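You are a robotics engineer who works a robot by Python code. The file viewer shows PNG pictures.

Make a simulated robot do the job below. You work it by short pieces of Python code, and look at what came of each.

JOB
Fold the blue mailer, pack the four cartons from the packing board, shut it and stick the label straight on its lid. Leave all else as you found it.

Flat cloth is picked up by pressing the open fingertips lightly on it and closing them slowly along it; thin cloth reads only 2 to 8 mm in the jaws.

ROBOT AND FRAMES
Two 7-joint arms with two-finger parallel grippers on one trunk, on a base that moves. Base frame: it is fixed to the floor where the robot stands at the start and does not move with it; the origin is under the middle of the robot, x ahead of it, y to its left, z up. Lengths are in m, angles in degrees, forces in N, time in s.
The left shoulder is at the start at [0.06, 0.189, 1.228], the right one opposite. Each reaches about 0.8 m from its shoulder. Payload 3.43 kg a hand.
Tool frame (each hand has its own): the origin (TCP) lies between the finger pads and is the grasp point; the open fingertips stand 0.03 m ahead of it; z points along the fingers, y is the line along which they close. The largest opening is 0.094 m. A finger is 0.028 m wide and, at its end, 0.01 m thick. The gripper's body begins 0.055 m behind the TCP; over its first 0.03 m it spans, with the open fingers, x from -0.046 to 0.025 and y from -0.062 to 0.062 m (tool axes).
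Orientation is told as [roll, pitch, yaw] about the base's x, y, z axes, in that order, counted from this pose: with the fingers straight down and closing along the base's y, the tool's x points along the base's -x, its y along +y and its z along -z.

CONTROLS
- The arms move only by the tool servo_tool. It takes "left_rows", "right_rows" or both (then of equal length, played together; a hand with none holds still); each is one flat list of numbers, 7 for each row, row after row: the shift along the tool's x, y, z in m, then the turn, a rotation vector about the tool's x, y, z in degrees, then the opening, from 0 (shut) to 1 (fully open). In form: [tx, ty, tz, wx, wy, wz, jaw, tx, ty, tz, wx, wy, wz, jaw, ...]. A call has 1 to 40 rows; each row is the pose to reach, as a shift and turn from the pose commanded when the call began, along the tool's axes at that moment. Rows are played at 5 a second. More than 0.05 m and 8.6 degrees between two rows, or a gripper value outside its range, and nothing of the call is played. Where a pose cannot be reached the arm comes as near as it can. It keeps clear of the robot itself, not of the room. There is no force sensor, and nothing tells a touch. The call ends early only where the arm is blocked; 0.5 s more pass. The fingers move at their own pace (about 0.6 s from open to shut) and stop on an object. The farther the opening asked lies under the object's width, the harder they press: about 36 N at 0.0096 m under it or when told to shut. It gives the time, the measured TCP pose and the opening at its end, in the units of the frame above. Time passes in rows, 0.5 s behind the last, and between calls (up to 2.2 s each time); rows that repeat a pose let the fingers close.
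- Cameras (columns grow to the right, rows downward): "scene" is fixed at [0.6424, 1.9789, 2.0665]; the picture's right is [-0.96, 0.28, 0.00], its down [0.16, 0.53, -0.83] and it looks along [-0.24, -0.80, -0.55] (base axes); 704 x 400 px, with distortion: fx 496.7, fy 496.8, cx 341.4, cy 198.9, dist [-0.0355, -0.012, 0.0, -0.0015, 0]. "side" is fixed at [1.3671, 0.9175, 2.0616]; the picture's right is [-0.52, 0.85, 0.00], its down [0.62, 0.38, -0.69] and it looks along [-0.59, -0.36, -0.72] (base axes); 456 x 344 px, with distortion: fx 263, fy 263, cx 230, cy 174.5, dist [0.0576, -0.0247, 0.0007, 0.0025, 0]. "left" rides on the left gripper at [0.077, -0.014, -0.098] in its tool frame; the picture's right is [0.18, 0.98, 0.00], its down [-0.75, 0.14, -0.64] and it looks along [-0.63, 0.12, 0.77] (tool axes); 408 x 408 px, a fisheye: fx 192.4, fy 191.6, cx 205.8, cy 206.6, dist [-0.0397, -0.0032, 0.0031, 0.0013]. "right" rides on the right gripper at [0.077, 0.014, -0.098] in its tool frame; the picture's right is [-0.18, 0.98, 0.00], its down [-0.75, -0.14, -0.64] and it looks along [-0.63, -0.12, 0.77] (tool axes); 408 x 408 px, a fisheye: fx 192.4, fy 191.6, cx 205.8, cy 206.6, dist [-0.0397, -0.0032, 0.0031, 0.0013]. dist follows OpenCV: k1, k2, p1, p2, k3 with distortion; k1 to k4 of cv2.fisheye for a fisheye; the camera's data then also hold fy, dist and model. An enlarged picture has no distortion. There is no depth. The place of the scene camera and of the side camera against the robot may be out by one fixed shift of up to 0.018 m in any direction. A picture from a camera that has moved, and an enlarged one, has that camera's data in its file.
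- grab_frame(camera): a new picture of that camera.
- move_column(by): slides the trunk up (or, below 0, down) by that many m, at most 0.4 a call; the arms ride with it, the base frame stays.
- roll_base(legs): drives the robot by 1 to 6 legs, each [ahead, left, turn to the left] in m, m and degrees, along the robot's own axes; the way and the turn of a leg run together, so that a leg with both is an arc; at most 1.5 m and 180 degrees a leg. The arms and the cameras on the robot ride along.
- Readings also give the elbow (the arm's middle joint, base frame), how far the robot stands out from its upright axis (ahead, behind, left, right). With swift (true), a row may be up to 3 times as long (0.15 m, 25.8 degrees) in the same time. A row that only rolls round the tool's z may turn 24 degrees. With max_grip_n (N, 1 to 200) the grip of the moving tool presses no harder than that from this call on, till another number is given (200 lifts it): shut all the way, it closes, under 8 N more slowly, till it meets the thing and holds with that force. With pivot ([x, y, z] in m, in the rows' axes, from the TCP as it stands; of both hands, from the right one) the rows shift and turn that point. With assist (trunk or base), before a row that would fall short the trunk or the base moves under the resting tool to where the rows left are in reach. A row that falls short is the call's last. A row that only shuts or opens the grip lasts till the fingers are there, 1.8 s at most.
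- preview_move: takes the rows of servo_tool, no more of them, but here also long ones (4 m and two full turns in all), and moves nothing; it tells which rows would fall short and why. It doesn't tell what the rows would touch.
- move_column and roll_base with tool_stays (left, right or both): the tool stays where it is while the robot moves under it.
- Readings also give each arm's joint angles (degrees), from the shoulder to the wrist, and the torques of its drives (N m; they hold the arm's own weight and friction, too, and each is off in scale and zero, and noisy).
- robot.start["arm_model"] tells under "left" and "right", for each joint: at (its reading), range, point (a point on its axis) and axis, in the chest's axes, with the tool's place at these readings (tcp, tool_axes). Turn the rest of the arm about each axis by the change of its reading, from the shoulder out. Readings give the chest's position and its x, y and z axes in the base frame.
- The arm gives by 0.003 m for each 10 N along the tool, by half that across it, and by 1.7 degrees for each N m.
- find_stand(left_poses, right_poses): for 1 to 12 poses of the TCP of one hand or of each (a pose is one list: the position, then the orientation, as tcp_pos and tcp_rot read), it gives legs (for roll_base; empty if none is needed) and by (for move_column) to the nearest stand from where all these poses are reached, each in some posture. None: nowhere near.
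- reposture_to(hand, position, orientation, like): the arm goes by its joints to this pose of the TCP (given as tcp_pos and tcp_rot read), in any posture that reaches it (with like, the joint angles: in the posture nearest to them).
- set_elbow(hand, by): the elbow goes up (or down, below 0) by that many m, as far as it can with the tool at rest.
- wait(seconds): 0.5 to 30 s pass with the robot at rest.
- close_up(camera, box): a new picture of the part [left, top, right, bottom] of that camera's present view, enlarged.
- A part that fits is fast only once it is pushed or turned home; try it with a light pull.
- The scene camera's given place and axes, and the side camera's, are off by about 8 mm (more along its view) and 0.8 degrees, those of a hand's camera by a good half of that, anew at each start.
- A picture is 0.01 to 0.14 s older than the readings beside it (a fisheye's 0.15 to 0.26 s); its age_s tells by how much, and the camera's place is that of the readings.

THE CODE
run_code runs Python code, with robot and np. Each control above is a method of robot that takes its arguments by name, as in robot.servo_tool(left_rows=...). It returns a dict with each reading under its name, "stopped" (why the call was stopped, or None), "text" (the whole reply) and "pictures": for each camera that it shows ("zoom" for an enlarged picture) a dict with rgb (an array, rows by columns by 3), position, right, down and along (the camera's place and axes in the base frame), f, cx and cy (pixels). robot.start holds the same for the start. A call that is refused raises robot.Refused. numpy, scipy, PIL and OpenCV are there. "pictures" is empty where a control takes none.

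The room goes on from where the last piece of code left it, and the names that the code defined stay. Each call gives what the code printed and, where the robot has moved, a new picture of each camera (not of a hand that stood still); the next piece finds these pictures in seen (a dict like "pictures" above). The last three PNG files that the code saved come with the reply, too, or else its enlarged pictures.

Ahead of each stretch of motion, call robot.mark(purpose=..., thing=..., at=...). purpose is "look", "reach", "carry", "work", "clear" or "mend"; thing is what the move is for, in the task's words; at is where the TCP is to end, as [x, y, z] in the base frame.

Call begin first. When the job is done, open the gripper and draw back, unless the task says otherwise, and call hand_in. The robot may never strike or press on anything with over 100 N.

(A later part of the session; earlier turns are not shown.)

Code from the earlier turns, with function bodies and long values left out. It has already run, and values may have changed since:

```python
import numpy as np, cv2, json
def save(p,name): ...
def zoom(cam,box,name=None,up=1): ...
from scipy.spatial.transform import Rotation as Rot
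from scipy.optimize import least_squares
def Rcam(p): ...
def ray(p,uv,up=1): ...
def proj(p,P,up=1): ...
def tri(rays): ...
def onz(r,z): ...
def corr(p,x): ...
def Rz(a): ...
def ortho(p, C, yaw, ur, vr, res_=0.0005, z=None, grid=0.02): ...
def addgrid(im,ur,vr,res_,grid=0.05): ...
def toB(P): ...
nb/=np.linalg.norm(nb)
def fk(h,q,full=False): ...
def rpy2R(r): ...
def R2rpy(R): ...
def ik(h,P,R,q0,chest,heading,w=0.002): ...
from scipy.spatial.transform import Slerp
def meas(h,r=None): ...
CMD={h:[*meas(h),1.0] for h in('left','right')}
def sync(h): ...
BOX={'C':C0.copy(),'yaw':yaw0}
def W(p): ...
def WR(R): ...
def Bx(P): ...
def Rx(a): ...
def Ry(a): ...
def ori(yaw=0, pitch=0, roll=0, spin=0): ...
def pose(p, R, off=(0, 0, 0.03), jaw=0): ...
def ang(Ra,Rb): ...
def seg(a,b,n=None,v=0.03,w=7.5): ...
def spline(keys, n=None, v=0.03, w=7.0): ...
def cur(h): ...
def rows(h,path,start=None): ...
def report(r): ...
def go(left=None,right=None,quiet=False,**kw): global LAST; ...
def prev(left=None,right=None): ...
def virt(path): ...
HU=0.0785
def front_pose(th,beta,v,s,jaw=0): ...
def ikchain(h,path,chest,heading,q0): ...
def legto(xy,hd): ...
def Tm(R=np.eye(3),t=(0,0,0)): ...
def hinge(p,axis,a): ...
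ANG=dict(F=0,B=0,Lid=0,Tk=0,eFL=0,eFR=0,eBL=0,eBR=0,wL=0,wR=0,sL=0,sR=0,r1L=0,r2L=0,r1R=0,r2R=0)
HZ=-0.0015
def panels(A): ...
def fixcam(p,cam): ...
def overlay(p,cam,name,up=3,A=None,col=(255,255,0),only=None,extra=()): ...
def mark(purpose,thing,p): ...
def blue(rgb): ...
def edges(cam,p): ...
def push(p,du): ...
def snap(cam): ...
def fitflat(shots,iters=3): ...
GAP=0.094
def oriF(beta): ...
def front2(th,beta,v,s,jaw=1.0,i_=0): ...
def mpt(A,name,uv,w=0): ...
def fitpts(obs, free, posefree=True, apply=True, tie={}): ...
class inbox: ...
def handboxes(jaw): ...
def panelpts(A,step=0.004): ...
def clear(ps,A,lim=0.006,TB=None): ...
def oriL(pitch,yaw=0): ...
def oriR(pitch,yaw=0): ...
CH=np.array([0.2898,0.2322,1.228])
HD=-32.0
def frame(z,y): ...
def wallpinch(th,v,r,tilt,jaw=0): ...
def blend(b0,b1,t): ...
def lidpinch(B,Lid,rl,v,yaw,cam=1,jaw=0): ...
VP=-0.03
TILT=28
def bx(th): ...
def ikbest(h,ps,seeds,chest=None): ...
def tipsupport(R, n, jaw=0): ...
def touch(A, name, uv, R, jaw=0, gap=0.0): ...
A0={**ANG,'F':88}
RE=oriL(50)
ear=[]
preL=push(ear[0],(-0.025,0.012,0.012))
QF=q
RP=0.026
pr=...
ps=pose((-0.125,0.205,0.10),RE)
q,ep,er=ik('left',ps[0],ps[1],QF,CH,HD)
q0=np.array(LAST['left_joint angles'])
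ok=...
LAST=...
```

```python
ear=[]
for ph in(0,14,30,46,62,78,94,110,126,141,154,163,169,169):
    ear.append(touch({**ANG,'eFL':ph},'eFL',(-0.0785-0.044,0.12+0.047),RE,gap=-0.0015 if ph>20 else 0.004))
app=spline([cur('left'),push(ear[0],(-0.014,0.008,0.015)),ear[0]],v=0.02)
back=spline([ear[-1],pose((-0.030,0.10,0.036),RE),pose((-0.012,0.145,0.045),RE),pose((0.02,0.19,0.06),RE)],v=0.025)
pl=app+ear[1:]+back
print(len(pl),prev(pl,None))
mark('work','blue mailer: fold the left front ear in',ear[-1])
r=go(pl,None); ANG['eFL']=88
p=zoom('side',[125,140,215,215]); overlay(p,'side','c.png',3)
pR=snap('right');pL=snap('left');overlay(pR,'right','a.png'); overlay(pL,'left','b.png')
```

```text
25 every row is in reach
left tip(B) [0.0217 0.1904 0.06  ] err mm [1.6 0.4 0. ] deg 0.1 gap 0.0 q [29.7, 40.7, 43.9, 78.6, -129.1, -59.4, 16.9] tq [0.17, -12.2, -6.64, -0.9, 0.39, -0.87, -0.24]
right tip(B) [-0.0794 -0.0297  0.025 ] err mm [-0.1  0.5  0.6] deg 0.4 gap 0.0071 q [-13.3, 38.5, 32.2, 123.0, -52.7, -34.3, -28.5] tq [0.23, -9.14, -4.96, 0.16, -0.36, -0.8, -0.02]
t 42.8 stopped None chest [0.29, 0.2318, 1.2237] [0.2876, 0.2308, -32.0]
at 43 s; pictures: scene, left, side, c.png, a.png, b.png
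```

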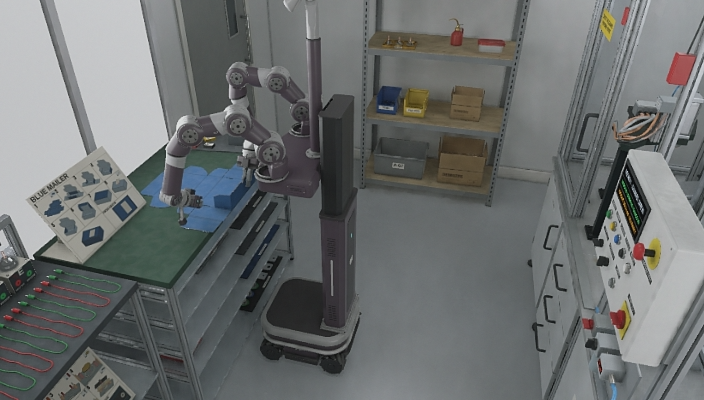

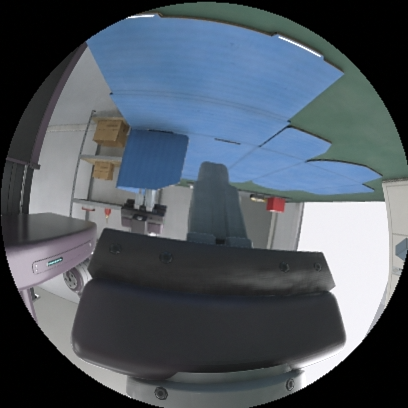

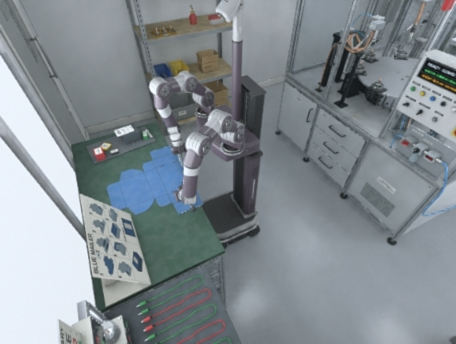

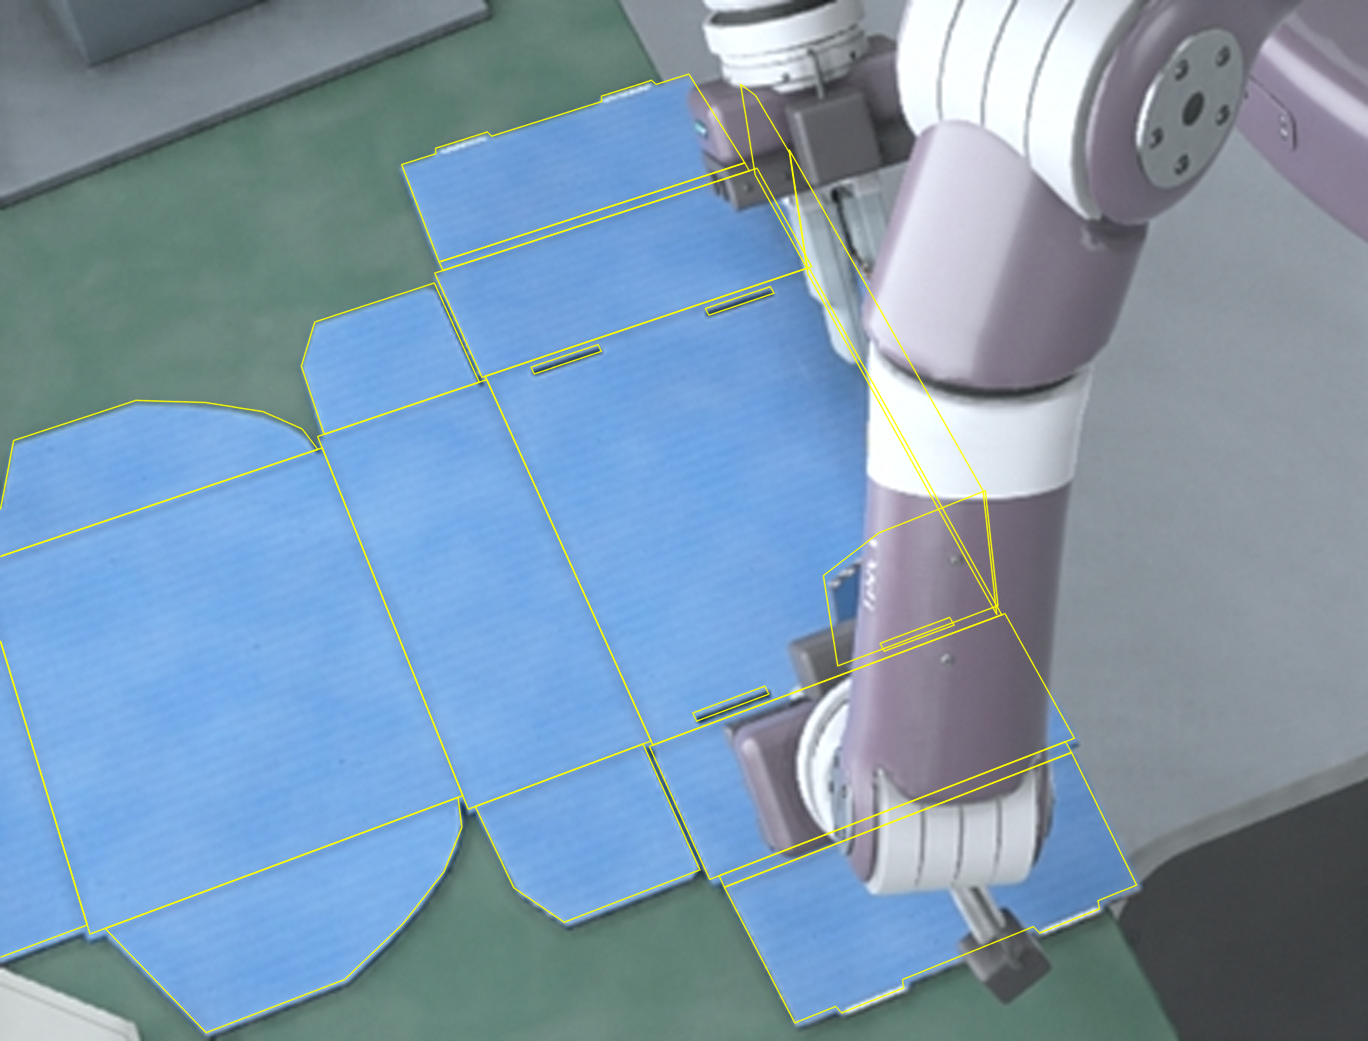

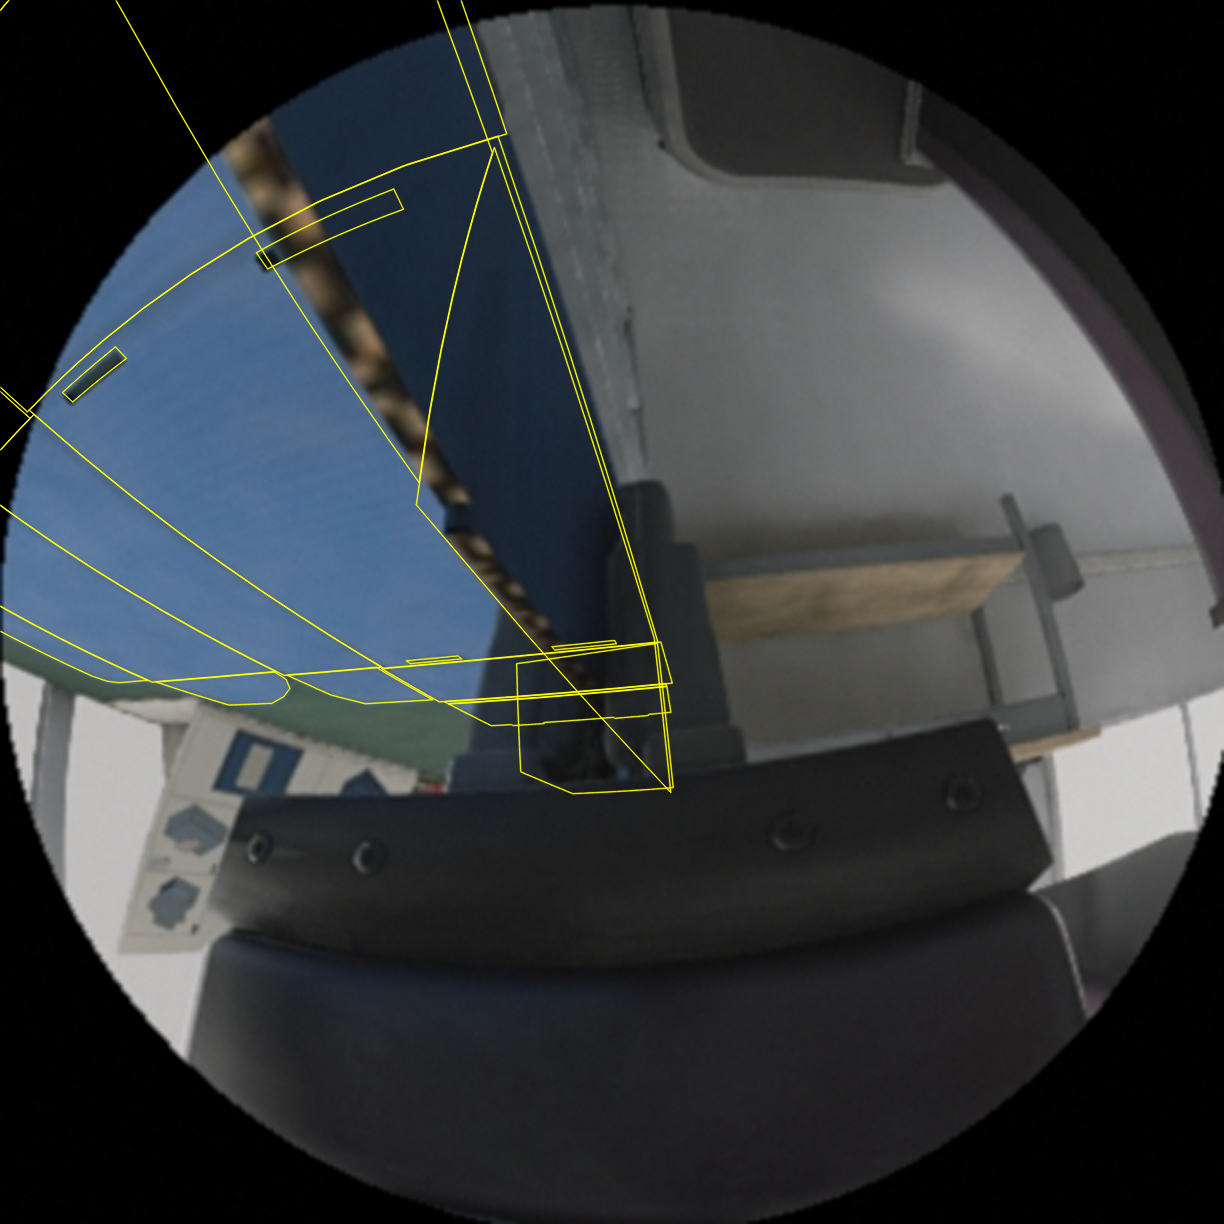

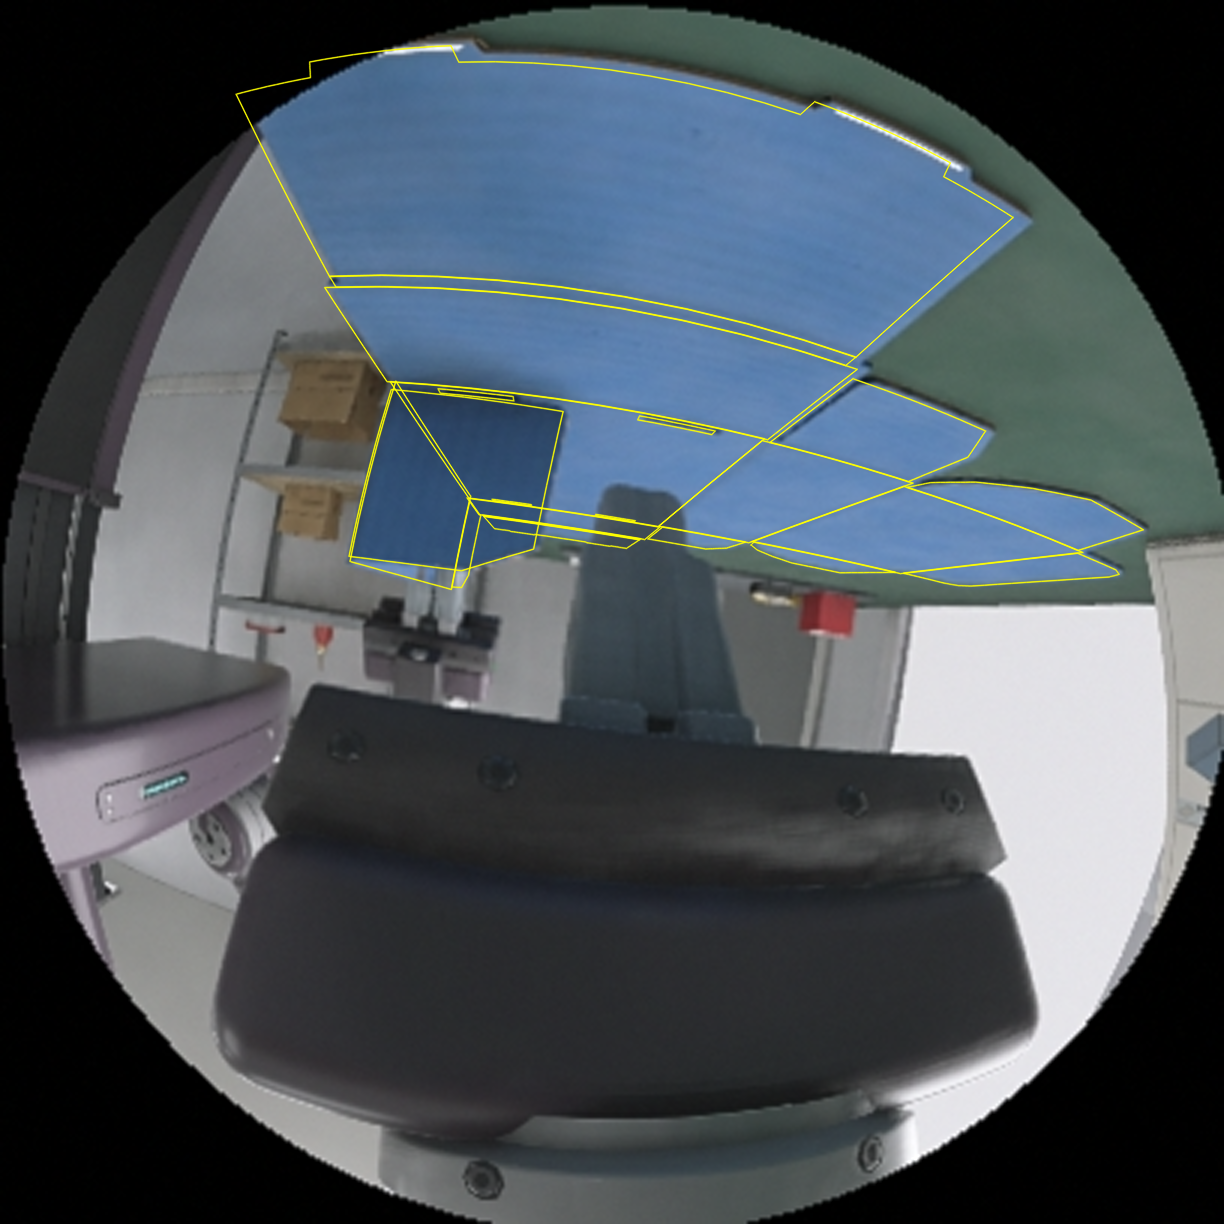

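```python
ANG['eFL']=86; ANG['F']=87
def boxT(T,ps):
    # move a world pose by a transform given in the box frame
    Rb=Rz(BOX['yaw']); Rw=Rb@T[:3,:3]@Rb.T
    return (W(T[:3,:3]@Bx(ps[0])+T[:3,3]),Rw@ps[1],ps[2])
HOLD=cur('right')
def rollT(a): return hinge((0,-0.135,-0.003),(1,0,0),a)
ROLL=14
kpre=pose((0.205,0.215,0.016),oriL(49,15))
kin=pose((0.212,0.140,0.017),oriL(50,8))
pl1=spline([cur('left'),pose((0.13,0.225,0.05),oriL(48,9)),kpre],v=0.025)
pl2=seg(kpre,kin,4)
pr=[HOLD]*(len(pl1)-2)+[boxT(rollT(a),HOLD) for a in(2,5,8,11,13,ROLL)]
pl=pl1+[kpre]*2+pl2
rolls=[0]*(len(pl1)-2)+[2,5,8,11,13,ROLL,ROLL,ROLL]
for x,a in zip(pl,rolls): print(a,np.round(Bx(x[0]+0.03*x[1][:,2]),3),clear(x,ANG,0.012,rollT(a)))
print(len(pl),len(pr),prev(pl,pr))
for k in(kpre,kin):
    print([ (round(nb@(k[0]+k[1]@np.array(c)),3),round((k[0]+k[1]@np.array(c))[2]-0.861,3)) for c in((0.025,0.052,-0.055),(0.025,-0.052,-0.055),(0.09,-0.035,-0.09),(0.09,0.035,-0.09))])
```

```text
0 [0.042 0.201 0.059] {}
0 [0.063 0.209 0.058] {}
0 [0.085 0.216 0.056] {}
0 [0.106 0.221 0.054] {}
0 [0.126 0.224 0.051] {}
0 [0.145 0.226 0.046] {}
0 [0.165 0.225 0.038] {}
2 [0.185 0.221 0.028] {}
5 [0.205 0.215 0.016] {'table/tip': 8.4}
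8 [0.205 0.215 0.016] {'table/tip': 8.4}
11 [0.205 0.215 0.016] {'table/tip': 8.4}
13 [0.207 0.196 0.016] {'table/tip': 8.6}
14 [0.209 0.177 0.016] {'table/tip': 8.9}
14 [0.21  0.159 0.017] {'table/tip': 9.1, 'table/cam': 12.0}
14 [0.212 0.14  0.017] {'wL/fing': 9.4, 'table/tip': 9.3, 'table/cam': 11.6}
15 13 every row is in reach
[(np.float64(0.73), np.float64(0.056)), (np.float64(0.63), np.float64(0.056)), (np.float64(0.628), np.float64(0.03)), (np.float64(0.696), np.float64(0.03))]
[(np.float64(0.748), np.float64(0.055)), (np.float64(0.645), np.float64(0.055)), (np.float64(0.652), np.float64(0.028)), (np.float64(0.722), np.float64(0.028))]
at 43 s; pictures: scene, side
```

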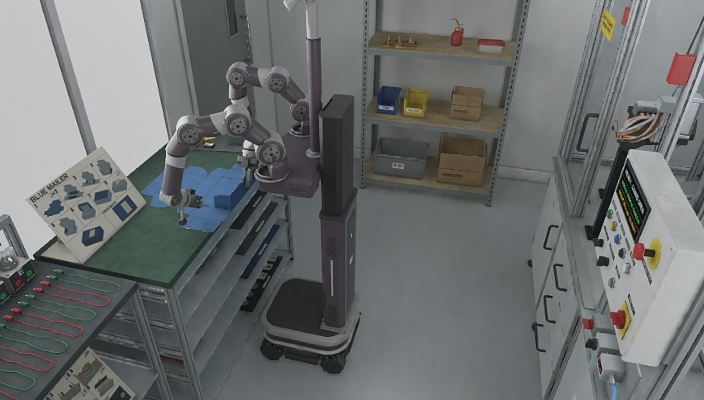

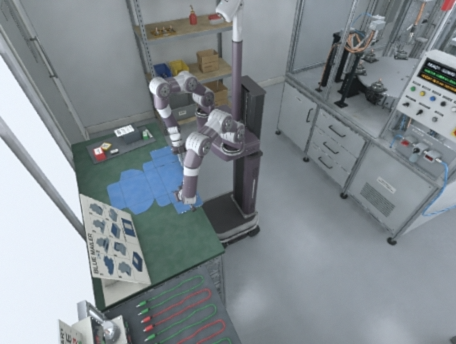

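```python
mark('reach','blue mailer: under the lid',kin)
r=go(pl,pr)
p=zoom('scene',[135,150,265,235],'c.png',2); p2=zoom('side',[105,135,215,220],'b.png',3)
```

```text
left tip(B) [0.2116 0.1414 0.0177] err mm [-0.3  1.3  0.8] deg 0.4 gap 0.0 q [15.6, 74.9, 20.1, 44.4, -122.9, -64.5, 45.9] tq [-0.34, -17.07, -7.55, -2.66, 1.16, -0.74, -0.34]
right tip(B) [-0.0787 -0.0421  0.0491] err mm [ 0.3 -1.9  0.4] deg 1.4 gap 0.0072 q [0.8, 41.0, 30.8, 124.5, -69.9, -44.2, -27.1] tq [-0.73, -9.09, -4.57, 1.33, -1.18, -0.98, -0.27]
t 46.2 stopped None chest [0.2905, 0.2315, 1.2236] [0.2877, 0.2307, -32.0]
at 46 s; pictures: scene, right, left, side, c.png, b.png
```

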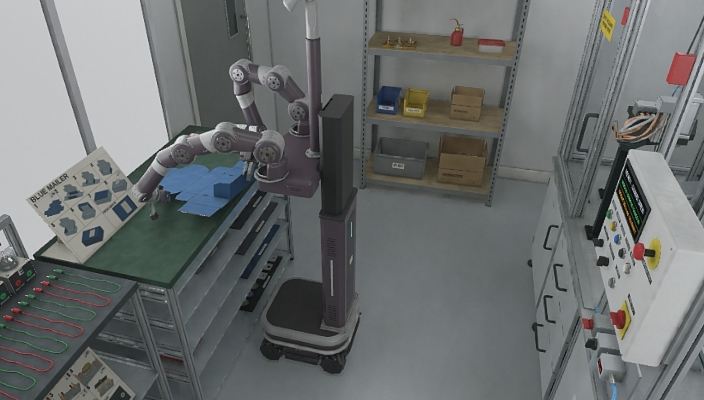

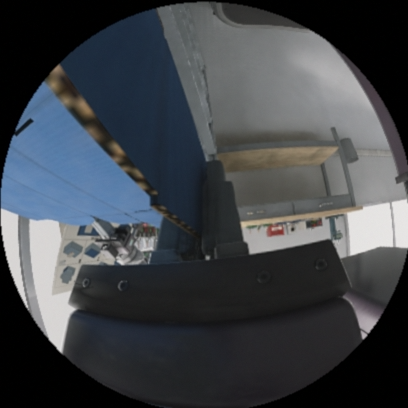

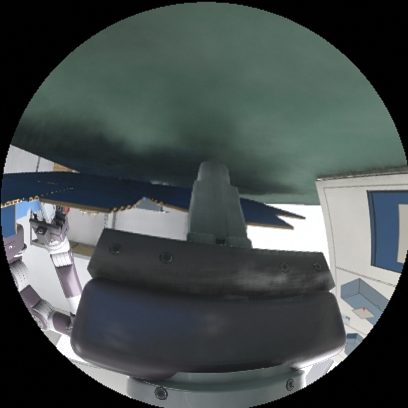

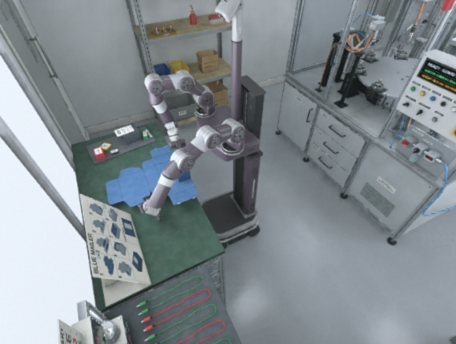

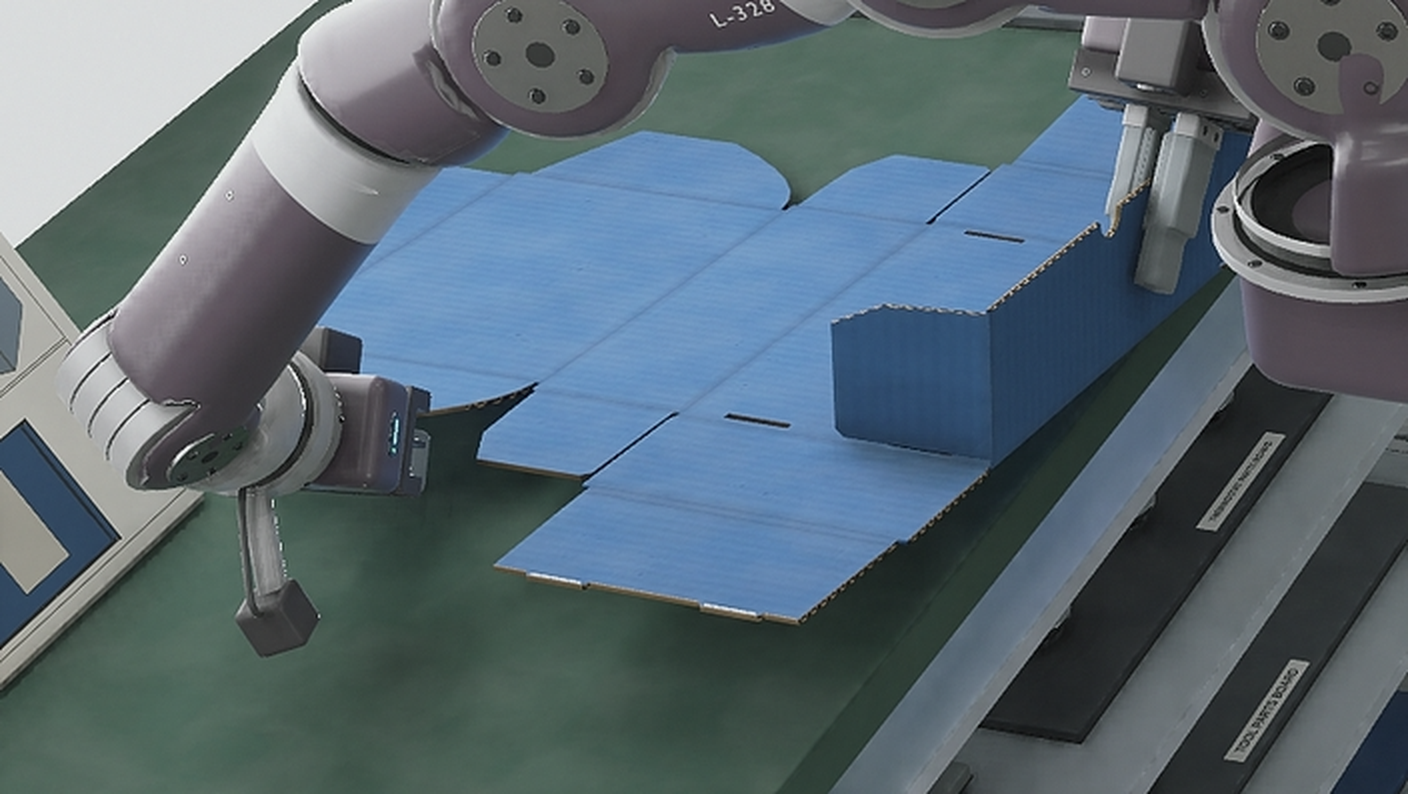

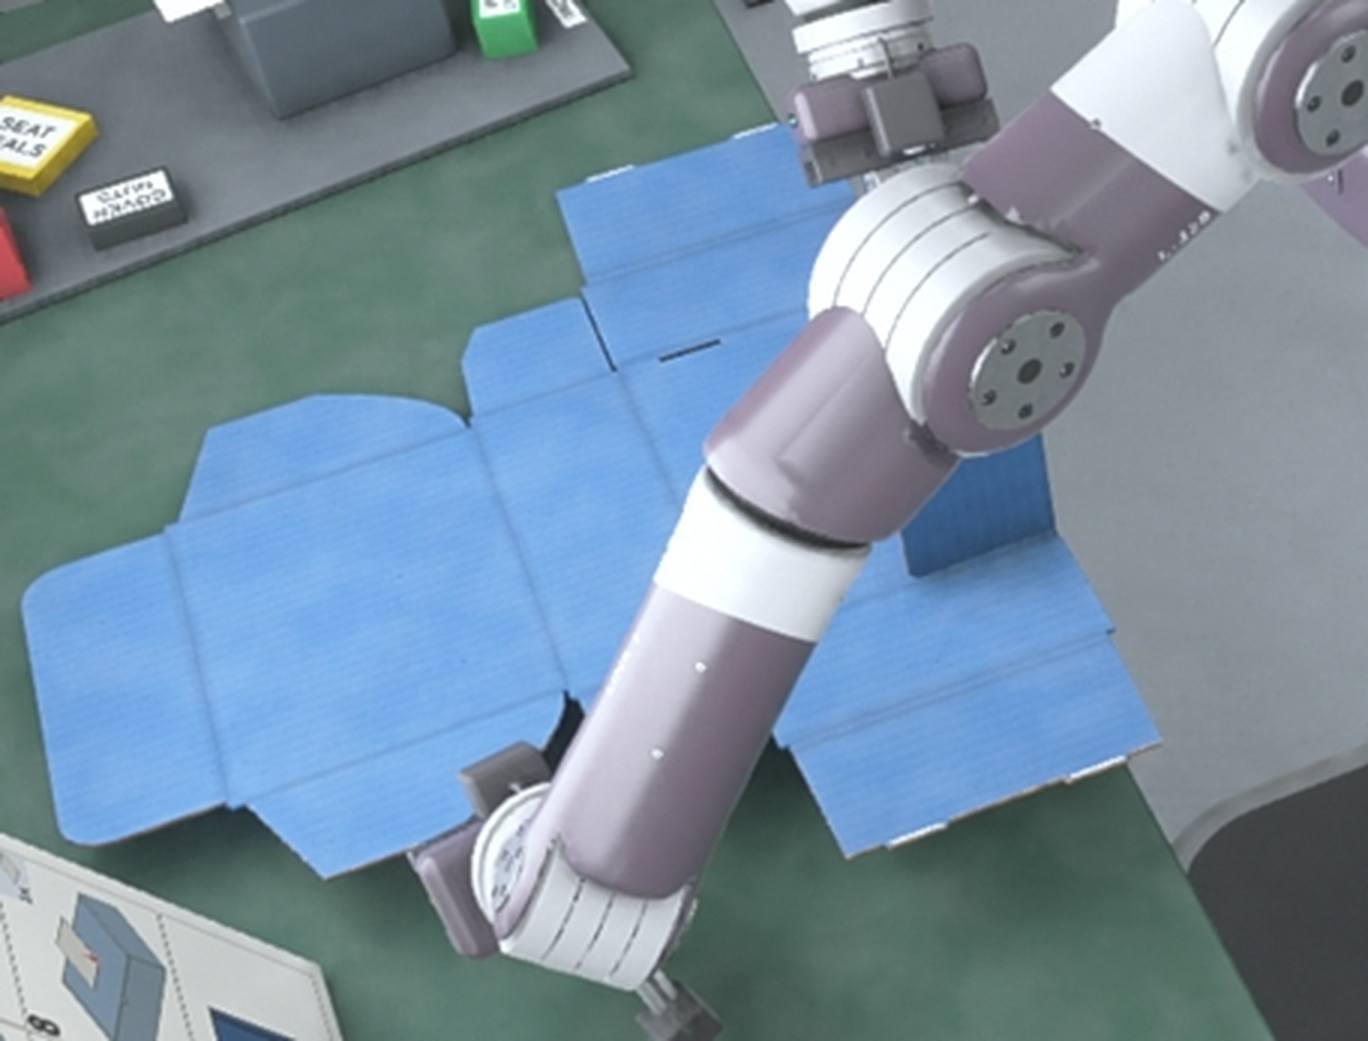

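```python
def fit6(obs,free):
    def res(x):
        A=dict(ANG); A.update({k:x[6+i] for i,k in enumerate(free)}); Pn=panels(A); r=[]
        Rb=Rot.from_rotvec(np.radians(x[3:6])).as_matrix()
        for p,cam,up,lst in obs:
            q=fixcam(p,cam)
            for n,uv,px in lst:
                P=W(Rb@(Pn[n][1]@np.array([uv[0],uv[1],0,1]))[:3]+x[:3]/1000)
                r+=list((proj(q,P,up)[0]-np.array(px))*np.linalg.norm(P-q['position'])/(q['f']*up)*1000)
        return np.array(r+list(0.01*x[:6])+[0.01*(x[6+i]-ANG[f]) for i,f in enumerate(free)])
    s=least_squares(res,[0]*6+[ANG[k] for k in free],loss='soft_l1')
    print('shift mm',np.round(s.x[:3],1),'rot',np.round(s.x[3:6],1),{k:round(float(s.x[6+i]),1) for i,k in enumerate(free)},'rms',np.sqrt(np.mean(s.fun**2)))
    return s.x
x=fit6([(p,'scene',2,[('base',(.042,.116),(758,421)),('base',(.042,-.116),(995,236)),('base',(HU+.002,.12),(677,414)),('base',(HU+.002,-.12),(930,222)),('F',(-.156,.12),(989,311)),('F',(-.08,.12),(992,462)),('iL',(.073,.283),(495,566)),('iL',(-.073,.283),(800,620)),('Lid',(.157,.112),(538,382)),('Lid',(.157,-.112),(786,208)),('eFL',(-.139,.194),(833,321))]),
 (p2,'side',3,[('base',(.042,-.116),(689,350)),('iL',(.073,.283),(848,856)),('iL',(-.073,.283),(1160,742)),('Lid',(.31,.112),(229,807)),('Lid',(.31,-.112),(165,527)),('Lid',(.157,.112),(566,692)),('F',(-.08,.12),(1056,530))])],['F','B','Lid','sL','eFL'])
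T=rollT(14); print(T[:3,3])
```

```text
shift mm [  3.1 -11.1  27.7] rot [ 8.   0.  -1.3] {'F': 86.0, 'B': -0.3, 'Lid': -0.3, 'sL': -0.1, 'eFL': 81.4} rms 0.7509682297079655
[ 0.     -0.0047  0.0326]
at 46 s; pictures: none, as the robot has not moved
```

```python
ANG['eFL']=81.4; ANG['F']=87
Tb=Tm(Rot.from_rotvec(np.radians(x[3:6])).as_matrix(),x[:3]/1000)
Pm,Rm=meas('right'); HOLD2=boxT(np.linalg.inv(Tb),(Pm,Rm,0))
print('tip in blank',Bx(HOLD2[0]+0.03*HOLD2[1][:,2]),Rz(BOX['yaw']).T@HOLD2[1][:,2],Rz(BOX['yaw']).T@HOLD2[1][:,1])
HOLD2=boxT(hinge((-HU,0,HZ),(0,1,0),2.5),HOLD2)   # wall to about 89 deg, so that the ear braces it
def lidkey(B,Lid,rl,v,pitch,yaw,gap=0.0):
    A={**ANG,'B':B,'Lid':Lid}
    if rl>=0: return touch(A,'Lid',(0.157+rl,v),oriL(pitch,yaw),gap=gap),A
    return touch(A,'B',(0.157+rl,v),oriL(pitch,yaw),gap=gap),A
K=[(17,5,.052,.128,50,6),(28,10,.05,.128,51,0),(42,17,.048,.126,52,-9),(56,23,.045,.124,53,-17),(68,27,.04,.12,54,-24),(80,20,.02,.110,54,-28),(92,10,-.004,.104,53,-30),(104,2,-.018,.102,52,-30),(118,-10,-.02,.102,50,-28),(132,-24,-.021,.102,48,-26),(145,-38,-.022,.102,46,-25),(155,-49,-.022,.102,45,-25)]
keys=[]
for k in K:
    ps,A=lidkey(*k); keys.append(ps); print(k[:2],np.round(Bx(ps[0]+0.03*ps[1][:,2]),3),clear(ps,A,0.003),'| R',clear(HOLD2,A,0.003) if k[0]>90 else '')
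for (q,ep,er) in ikchain('left',keys,CH,HD,LAST['left_joint angles']): print(np.round(q),round(ep,4))
```

```text
tip in blank [-0.0812 -0.0295  0.0255] [ 0.0312  0.5454 -0.8376] [-0.9992 -0.003  -0.0392]
(17, 5) [0.211 0.138 0.029] {'wL/tip': -5.8, 'wL/fing': -8.5} | R 
(28, 10) [0.198 0.137 0.054] {'wL/tip': -6.1, 'wL/fing': -8.5} | R 
(42, 17) [0.174 0.133 0.08 ] {'wL/fing': -8.9, 'wL/tip': -2.5, 'wL/body': -1.3, 'wL/gbox': 1.0} | R 
(56, 23) [0.144 0.129 0.096] {'wL/tip': 0.9, 'wL/fing': -0.7, 'wL/body': 1.1, 'wL/gbox': -4.4} | R 
(68, 27) [0.118 0.122 0.101] {'wL/tip': 0.0} | R 
(80, 20) [0.102 0.111 0.087] {'Lid/tip': 0.7, 'wL/tip': 0.4, 'wL/body': 1.4} | R 
(92, 10) [0.09  0.106 0.062] {'B/tip': 0.9, 'Lid/tip': 2.0} | R {'F/tip': -2.9, 'F/fing': -4.4, 'eFR/cam': -4.8}
(104, 2) [0.077 0.102 0.05 ] {'B/tip': 0.6} | R {'F/tip': -2.9, 'F/fing': -4.4, 'eFR/cam': -4.8}
(118, -10) [0.059 0.092 0.058] {'B/tip': -0.3, 'Lid/tip': 2.4} | R {'F/tip': -2.9, 'F/fing': -4.4, 'eFR/cam': -4.8}
(132, -24) [0.046 0.089 0.052] {'B/tip': 1.1} | R {'F/tip': -2.9, 'F/fing': -4.4, 'eFR/cam': -4.8}
(145, -38) [0.038 0.089 0.042] {'B/tip': 1.0} | R {'F/tip': -2.9, 'F/fing': -4.4, 'Tk/wrist': -1.1, 'eFR/cam': -4.8}
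(155, -49) [0.032 0.089 0.034] {'B/tip': 0.9} | R {'F/tip': -2.9, 'F/fing': -4.4, 'Lid/body': 0.1, 'Lid/wrist': 2.8, 'Tk/wrist': -6.1, 'eFR/cam': -4.8}
[  15.   76.   19.   43. -124.  -67.   47.] 0.0
[  15.   74.   18.   44. -128.  -72.   45.] 0.0
[  15.   71.   18.   46. -132.  -78.   43.] 0.0
[  14.   67.   19.   49. -136.  -82.   38.] 0.0
[  13.   65.   21.   51. -139.  -84.   34.] 0.0
[  11.   65.   22.   52. -140.  -84.   31.] 0.0
[  10.   67.   23.   52. -141.  -81.   29.] 0.0
[  10.   65.   26.   55. -141.  -77.   27.] 0.0
[   9.   56.   31.   63. -139.  -70.   25.] 0.0
[   9.   52.   34.   68. -137.  -65.   24.] 0.0
[   8.   51.   36.   70. -136.  -61.   22.] 0.0
[   8.   50.   37.   71. -136.  -59.   22.] 0.0
at 46 s; pictures: none, as the robot has not moved
```

```python
pl=spline([cur('left')]+keys[:5],v=0.015,w=4.5)
pr=[cur('right')]+seg(cur('right'),HOLD2,5)
print(len(pl),prev(pl,pr))
mark('work','blue mailer: raise the back wall with the lid',keys[-1])
r=go(pl,pr); ANG.update(B=68,Lid=27,F=89)
p=zoom('scene',[150,130,280,230]);overlay(p,'scene','c.png',2); p2=zoom('side',[105,125,215,215]);overlay(p2,'side','b.png',3)
```

```text
9 every row is in reach
left tip(B) [0.1174 0.1225 0.1009] err mm [-0.6  0.1 -0.6] deg 0.4 gap 0.0 q [13.0, 63.2, 20.9, 52.9, -138.8, -84.2, 33.5] tq [0.54, -15.93, -8.33, -2.96, 0.71, -0.86, -0.21]
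right tip(B) [-0.0789 -0.0303  0.0281] err mm [ 1.  -0.6  2.6] deg 0.4 gap 0.0071 q [-8.9, 41.5, 30.3, 122.4, -62.4, -37.2, -23.9] tq [0.32, -8.85, -3.99, 1.13, -0.17, 0.04, 0.05]
t 48.5 stopped None chest [0.291, 0.2318, 1.2248] [0.2877, 0.2308, -32.0]
at 48 s; pictures: scene, right, left, side, c.png, b.png
```

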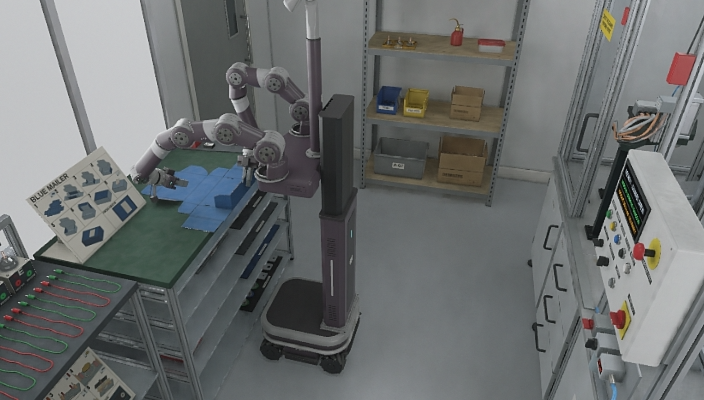

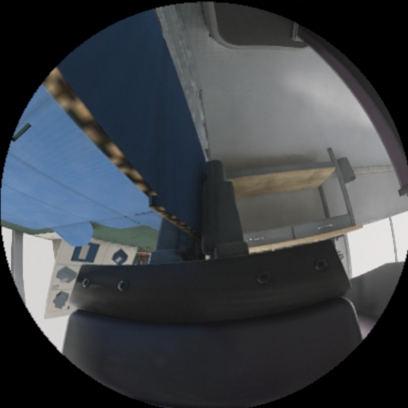

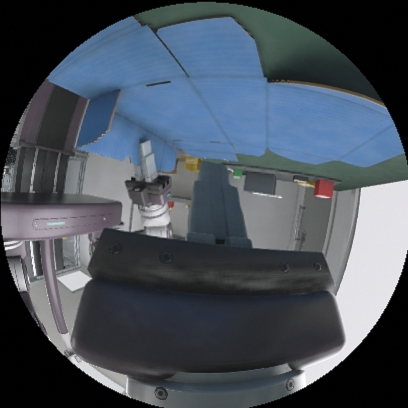

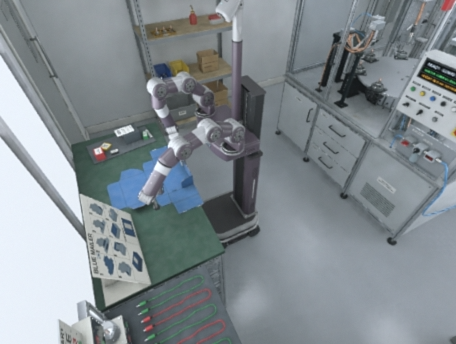

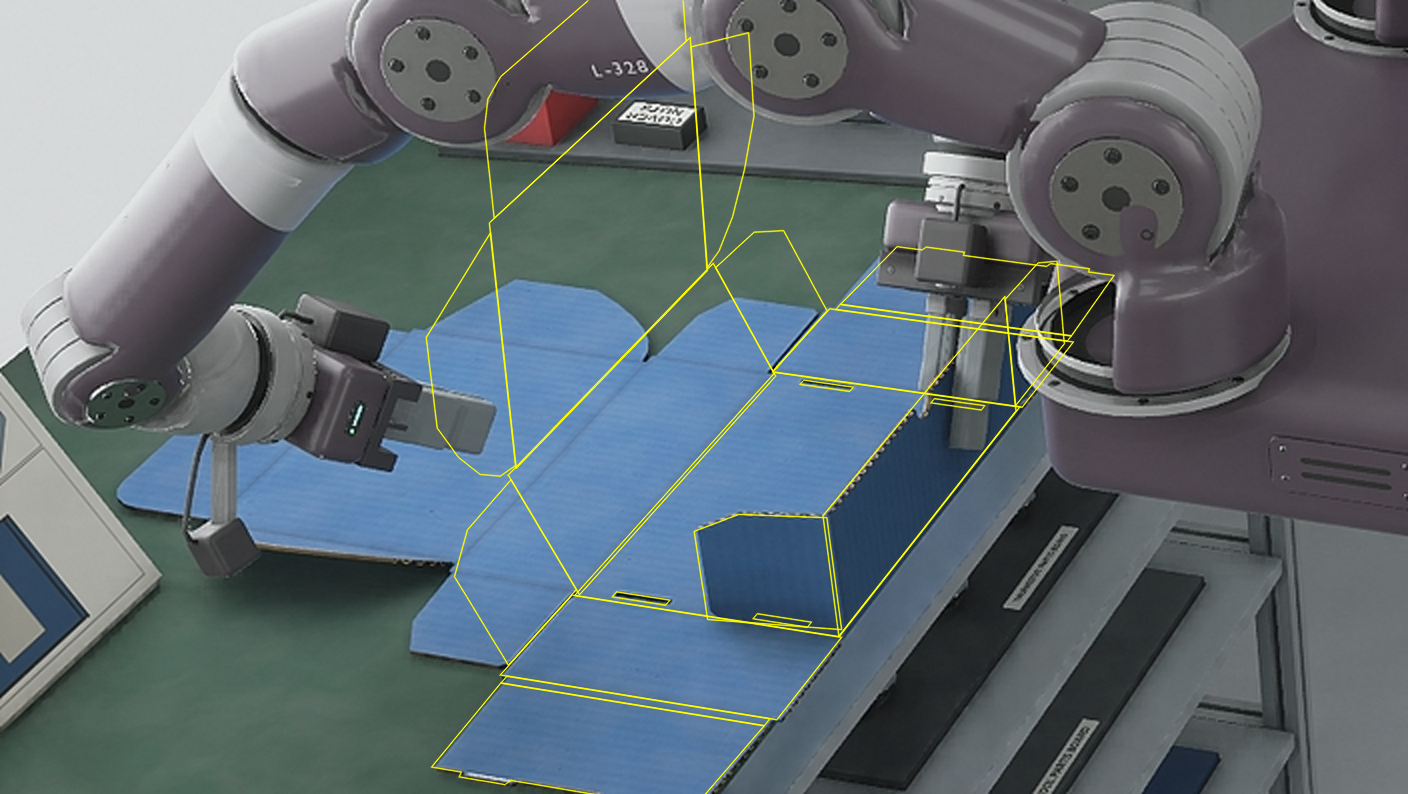

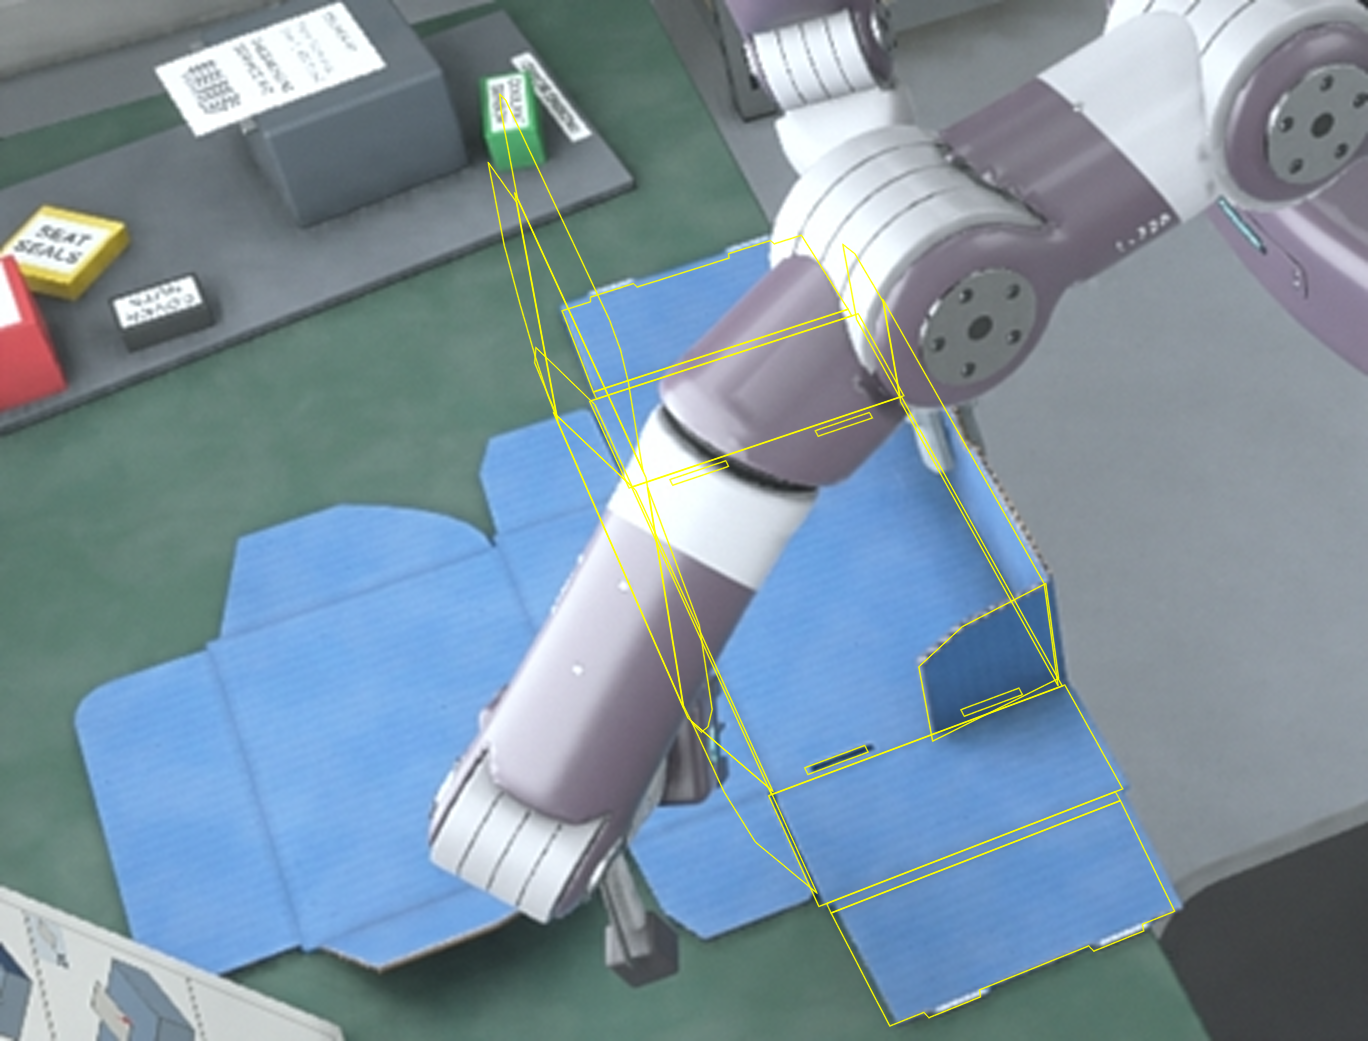

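```python
ANG.update(B=0,Lid=0,wL=25)
pL=snap('left')
fitpts([(p,'scene',2,[('base',(.042,.116),(642,598)),('base',(.042,-.116),(827,383)),('F',(-.156,.12),(827,516)),('iL',(.073,.283),(434,767)),('Lid',(.157,-.112),(645,359)),('wR',(.28,-.181),(516,280)),('eFL',(-.139,.194),(695,529)),('eBL',(.082,.194),(503,664))]),
 (p2,'side',3,[('base',(.042,.116),(839,758)),('iL',(.073,.283),(895,1021)),('iL',(-.073,.283),(1178,907)),('Lid',(.31,.112),(302,947)),('Lid',(.31,-.112),(208,645)),('wL',(.28,.181),(379,964)),('F',(-.156,.12),(1050,579))])],['F','wL','eFL'])
def wingpinch(B,Lid,wl,rl,rho,yaw=0,cam=1,jaw=0):
    T=panels({**ANG,'B':B,'Lid':Lid,'wL':wl})['wL'][1]; y=np.radians(yaw)
    R=T[:3,:3]@frame((np.sin(y),-np.cos(y),0),(0,0,cam))
    return pose((T@np.array([0.157+rl,0.112+rho,-0.0015,1]))[:3],R,jaw=jaw)
ST=[(0,0),(25,0),(50,0),(75,-5),(100,-20),(125,-40),(155,-65)]
BC=BOX['C'].copy()
for du,dz in((0,0),(-0.03,0),(-0.03,-0.05)):
  for cam in(1,-1):
    BOX['C']=BC+nb*du; print('du',du,'dz',dz,'cam',cam)
    ks=[wingpinch(B,L,45,0.085,0.022,0,cam) for B,L in ST]
    for (B,L),k,(q,ep,er) in zip(ST,ks,ikchain('left',ks,CH+np.array([0,0,dz]),HD,[12,70,15,55,-115,-60,-50 if cam==1 else 130])): print('   ',B,L,np.round(q),round(ep,4),round(er,1),{a:b for a,b in clear(k,{**ANG,'B':B,'Lid':L,'wL':45},0.006).items() if a[:2]!='wL'} if du==0 else '')
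BOX['C']=BC
```

```text
pose [  0.6056   0.0405 -30.91  ] {'F': np.float64(87.6), 'wL': np.float64(34.7), 'eFL': np.float64(79.9)} res mm [ 0.4 -0.2 -0.6  1.   0.9 -0.8  0.5 -0.2  0.7  2.8  0.8  2.1  1.2  0.5  1.3  1.7 -0.9 -0.1 -1.1  1.1 -0.6  0.2  1.2  2.6 -0.4 -0.2 -3.1  0.4 -1.   0.2]
du 0 dz 0 cam 1
    0 0 [  12.   98.   -3.   29. -134.  -74.  -31.] 0.0 0.0 {}
    25 0 [  14.   56.   26.   65. -107.  -52.  -81.] 0.0 0.0 {}
    50 0 [  18.   33.   49.   80.  -79.  -58. -129.] 0.0 0.0 {}
    75 -5 [  23.   24.   63.   87.  -70.  -74. -160.] 0.0 0.0 {}
    100 -20 [  28.   12.   88.   77.  -72.  -82. -170.] 0.0 0.0 {}
    125 -40 [  34.   13.   93.   73.  -81.  -85. -170.] 0.012 6.0 {}
    155 -65 [  39.   26.   93.   62.  -91.  -88. -170.] 0.0267 13.3 {}
du 0 dz 0 cam -1
    0 0 [  12.   98.   -3.   29. -134.  -74.  149.] 0.0 0.0 {}
    25 0 [  14.   56.   26.   65. -107.  -52.   99.] 0.0 0.0 {}
    50 0 [ 18.  33.  49.  80. -79. -58.  51.] 0.0 0.0 {}
    75 -5 [ 23.  24.  63.  87. -70. -74.  20.] 0.0 0.0 {}
    100 -20 [ 28.  23.  72.  89. -72. -84.   3.] 0.0 0.0 {}
    125 -40 [ 33.  26.  78.  87. -77. -89.  -7.] 0.0 0.0 {}
    155 -65 [ 39.  36.  83.  78. -83. -92. -17.] 0.0 0.0 {}
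du -0.03 dz 0 cam 1
    0 0 [  12.   82.    8.   45. -131.  -66.  -41.] 0.0 0.0 
    25 0 [  15.   49.   33.   70. -104.  -51.  -87.] 0.0 0.0 
    50 0 [  19.   28.   54.   83.  -78.  -59. -133.] 0.0 0.0 
    75 -5 [  25.   19.   69.   90.  -71.  -75. -164.] 0.0 0.0 
    100 -20 [  32.    6.   93.   79.  -77.  -82. -170.] 0.0027 1.3 
    125 -40 [  39.   10.   93.   77.  -88.  -84. -170.] 0.0177 8.7 
    155 -65 [  45.   24.   93.   66.  -99.  -87. -170.] 0.032 16.0 
du -0.03 dz 0 cam -1
    0 0 [  12.   82.    8.   45. -131.  -66.  139.] 0.0 0.0 
    25 0 [  15.   49.   33.   70. -104.  -51.   93.] 0.0 0.0 
    50 0 [ 19.  28.  54.  83. -78. -59.  47.] 0.0 0.0 
    75 -5 [ 25.  19.  69.  90. -71. -75.  16.] 0.0 0.0 
    100 -20 [ 31.  19.  77.  91. -75. -85.   0.] 0.0 0.0 
    125 -40 [ 38.  23.  83.  88. -82. -88. -10.] 0.0 0.0 
    155 -65 [ 46.  34.  88.  78. -90. -90. -20.] 0.0 0.0 
du -0.03 dz -0.05 cam 1
    0 0 [  12.   73.   10.   51. -131.  -66.  -41.] 0.0 0.0 
    25 0 [  15.   42.   31.   75. -107.  -52.  -83.] 0.0 0.0 
    50 0 [  19.   20.   50.   90.  -81.  -58. -128.] 0.0 0.0 
    75 -5 [  25.   10.   65.   99.  -73.  -74. -159.] 0.0 0.0 
    100 -20 [  31.   -1.   84.   94.  -76.  -82. -170.] 0.0 0.0 
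    125 -40 [  38.   -6.   93.   91.  -85.  -84. -170.] 0.0109 5.0 
    155 -65 [  46.    3.   93.   84.  -97.  -85. -170.] 0.0283 13.4 
du -0.03 dz -0.05 cam -1
    0 0 [  12.   73.   10.   52. -131.  -66.  139.] 0.0 0.0 
    25 0 [  15.   42.   31.   75. -107.  -52.   97.] 0.0 0.0 
    50 0 [ 19.  20.  50.  90. -81. -58.  52.] 0.0 0.0 
    75 -5 [ 25.  10.  65.  99. -73. -74.  21.] 0.0 0.0 
    100 -20 [ 31.   8.  74. 101. -75. -83.   5.] 0.0 0.0 
    125 -40 [ 38.  10.  81. 100. -82. -88.  -6.] 0.0 0.0 
    155 -65 [ 46.  19.  88.  90. -90. -90. -17.] 0.0 0.0
at 48 s; pictures: none, as the robot has not moved
```

```python
HOLD3=(HOLD2[0]-nb*0.03+np.array([0,0,0.0008]),HOLD2[1],0)
BN={'C':BOX['C']-nb*0.03,'yaw':BOX['yaw']}
RL=0.085; WL=41; RHO=0.021; WY=3
with inbox(BN):
    kpre=wingpinch(0,0,38,RL,0.078,WY,-1,0.45)
    sl=Slerp([0,1],Rot.from_matrix([CMD['left'][1],kpre[1]])); Rm=sl(0.5).as_matrix()
    kmid=(W((0.205,0.175,0.095))-0.03*Rm[:,2],Rm,0.2)
    pl=spline([cur('left'),kmid,kpre],w=8)
    for x_ in pl[1::2]: print(np.round(Bx(x_[0]+0.03*x_[1][:,2]),3),clear(x_,ANG,0.01))
    ins=[wingpinch(0,0,a,RL,rho,WY,-1,j) for a,rho,j in((39,0.06,0.36),(40,0.045,0.26),(41,0.031,0.18),(WL,RHO,0.14))]
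    for x_ in ins: print(clear(x_,{**ANG,'wL':38},0.01))
    rest=[wingpinch(B,L,WL,RL,RHO,WY,-1) for B,L in ST]
    for (B,L),k in zip(ST,rest): print(B,L,{a:b for a,b in clear(k,{**ANG,'B':B,'Lid':L,'wL':WL},0.012).items() if a[:2]!='wL'})
pr=seg(cur('right'),HOLD3,6)
print(len(pl),prev(pl+ins+rest,pr))
```

```text
[0.167 0.144 0.101] {}
[0.184 0.16  0.1  ] {}
[0.199 0.172 0.097] {}
[0.211 0.177 0.092] {}
[0.222 0.18  0.081] {}
[0.233 0.179 0.065] {}
[0.242 0.173 0.047] {}
{}
{'wL/tip': 8.3, 'wL/fing': 8.3}
{'wL/tip': 4.0, 'wL/fing': 3.3, 'table/tip': 7.4}
{'wL/tip': 2.8, 'wL/fing': 1.5, 'table/tip': 2.3}
0 0 {'table/tip': 7.2}
25 0 {}
50 0 {}
75 -5 {}
100 -20 {}
125 -40 {}
155 -65 {'sL/cam': 6.6, 'rL/cam': 6.0, 'iL/cam': 4.0, 'table/cam': 6.6}
14 every row is in reach
at 48 s; pictures: scene, side
```

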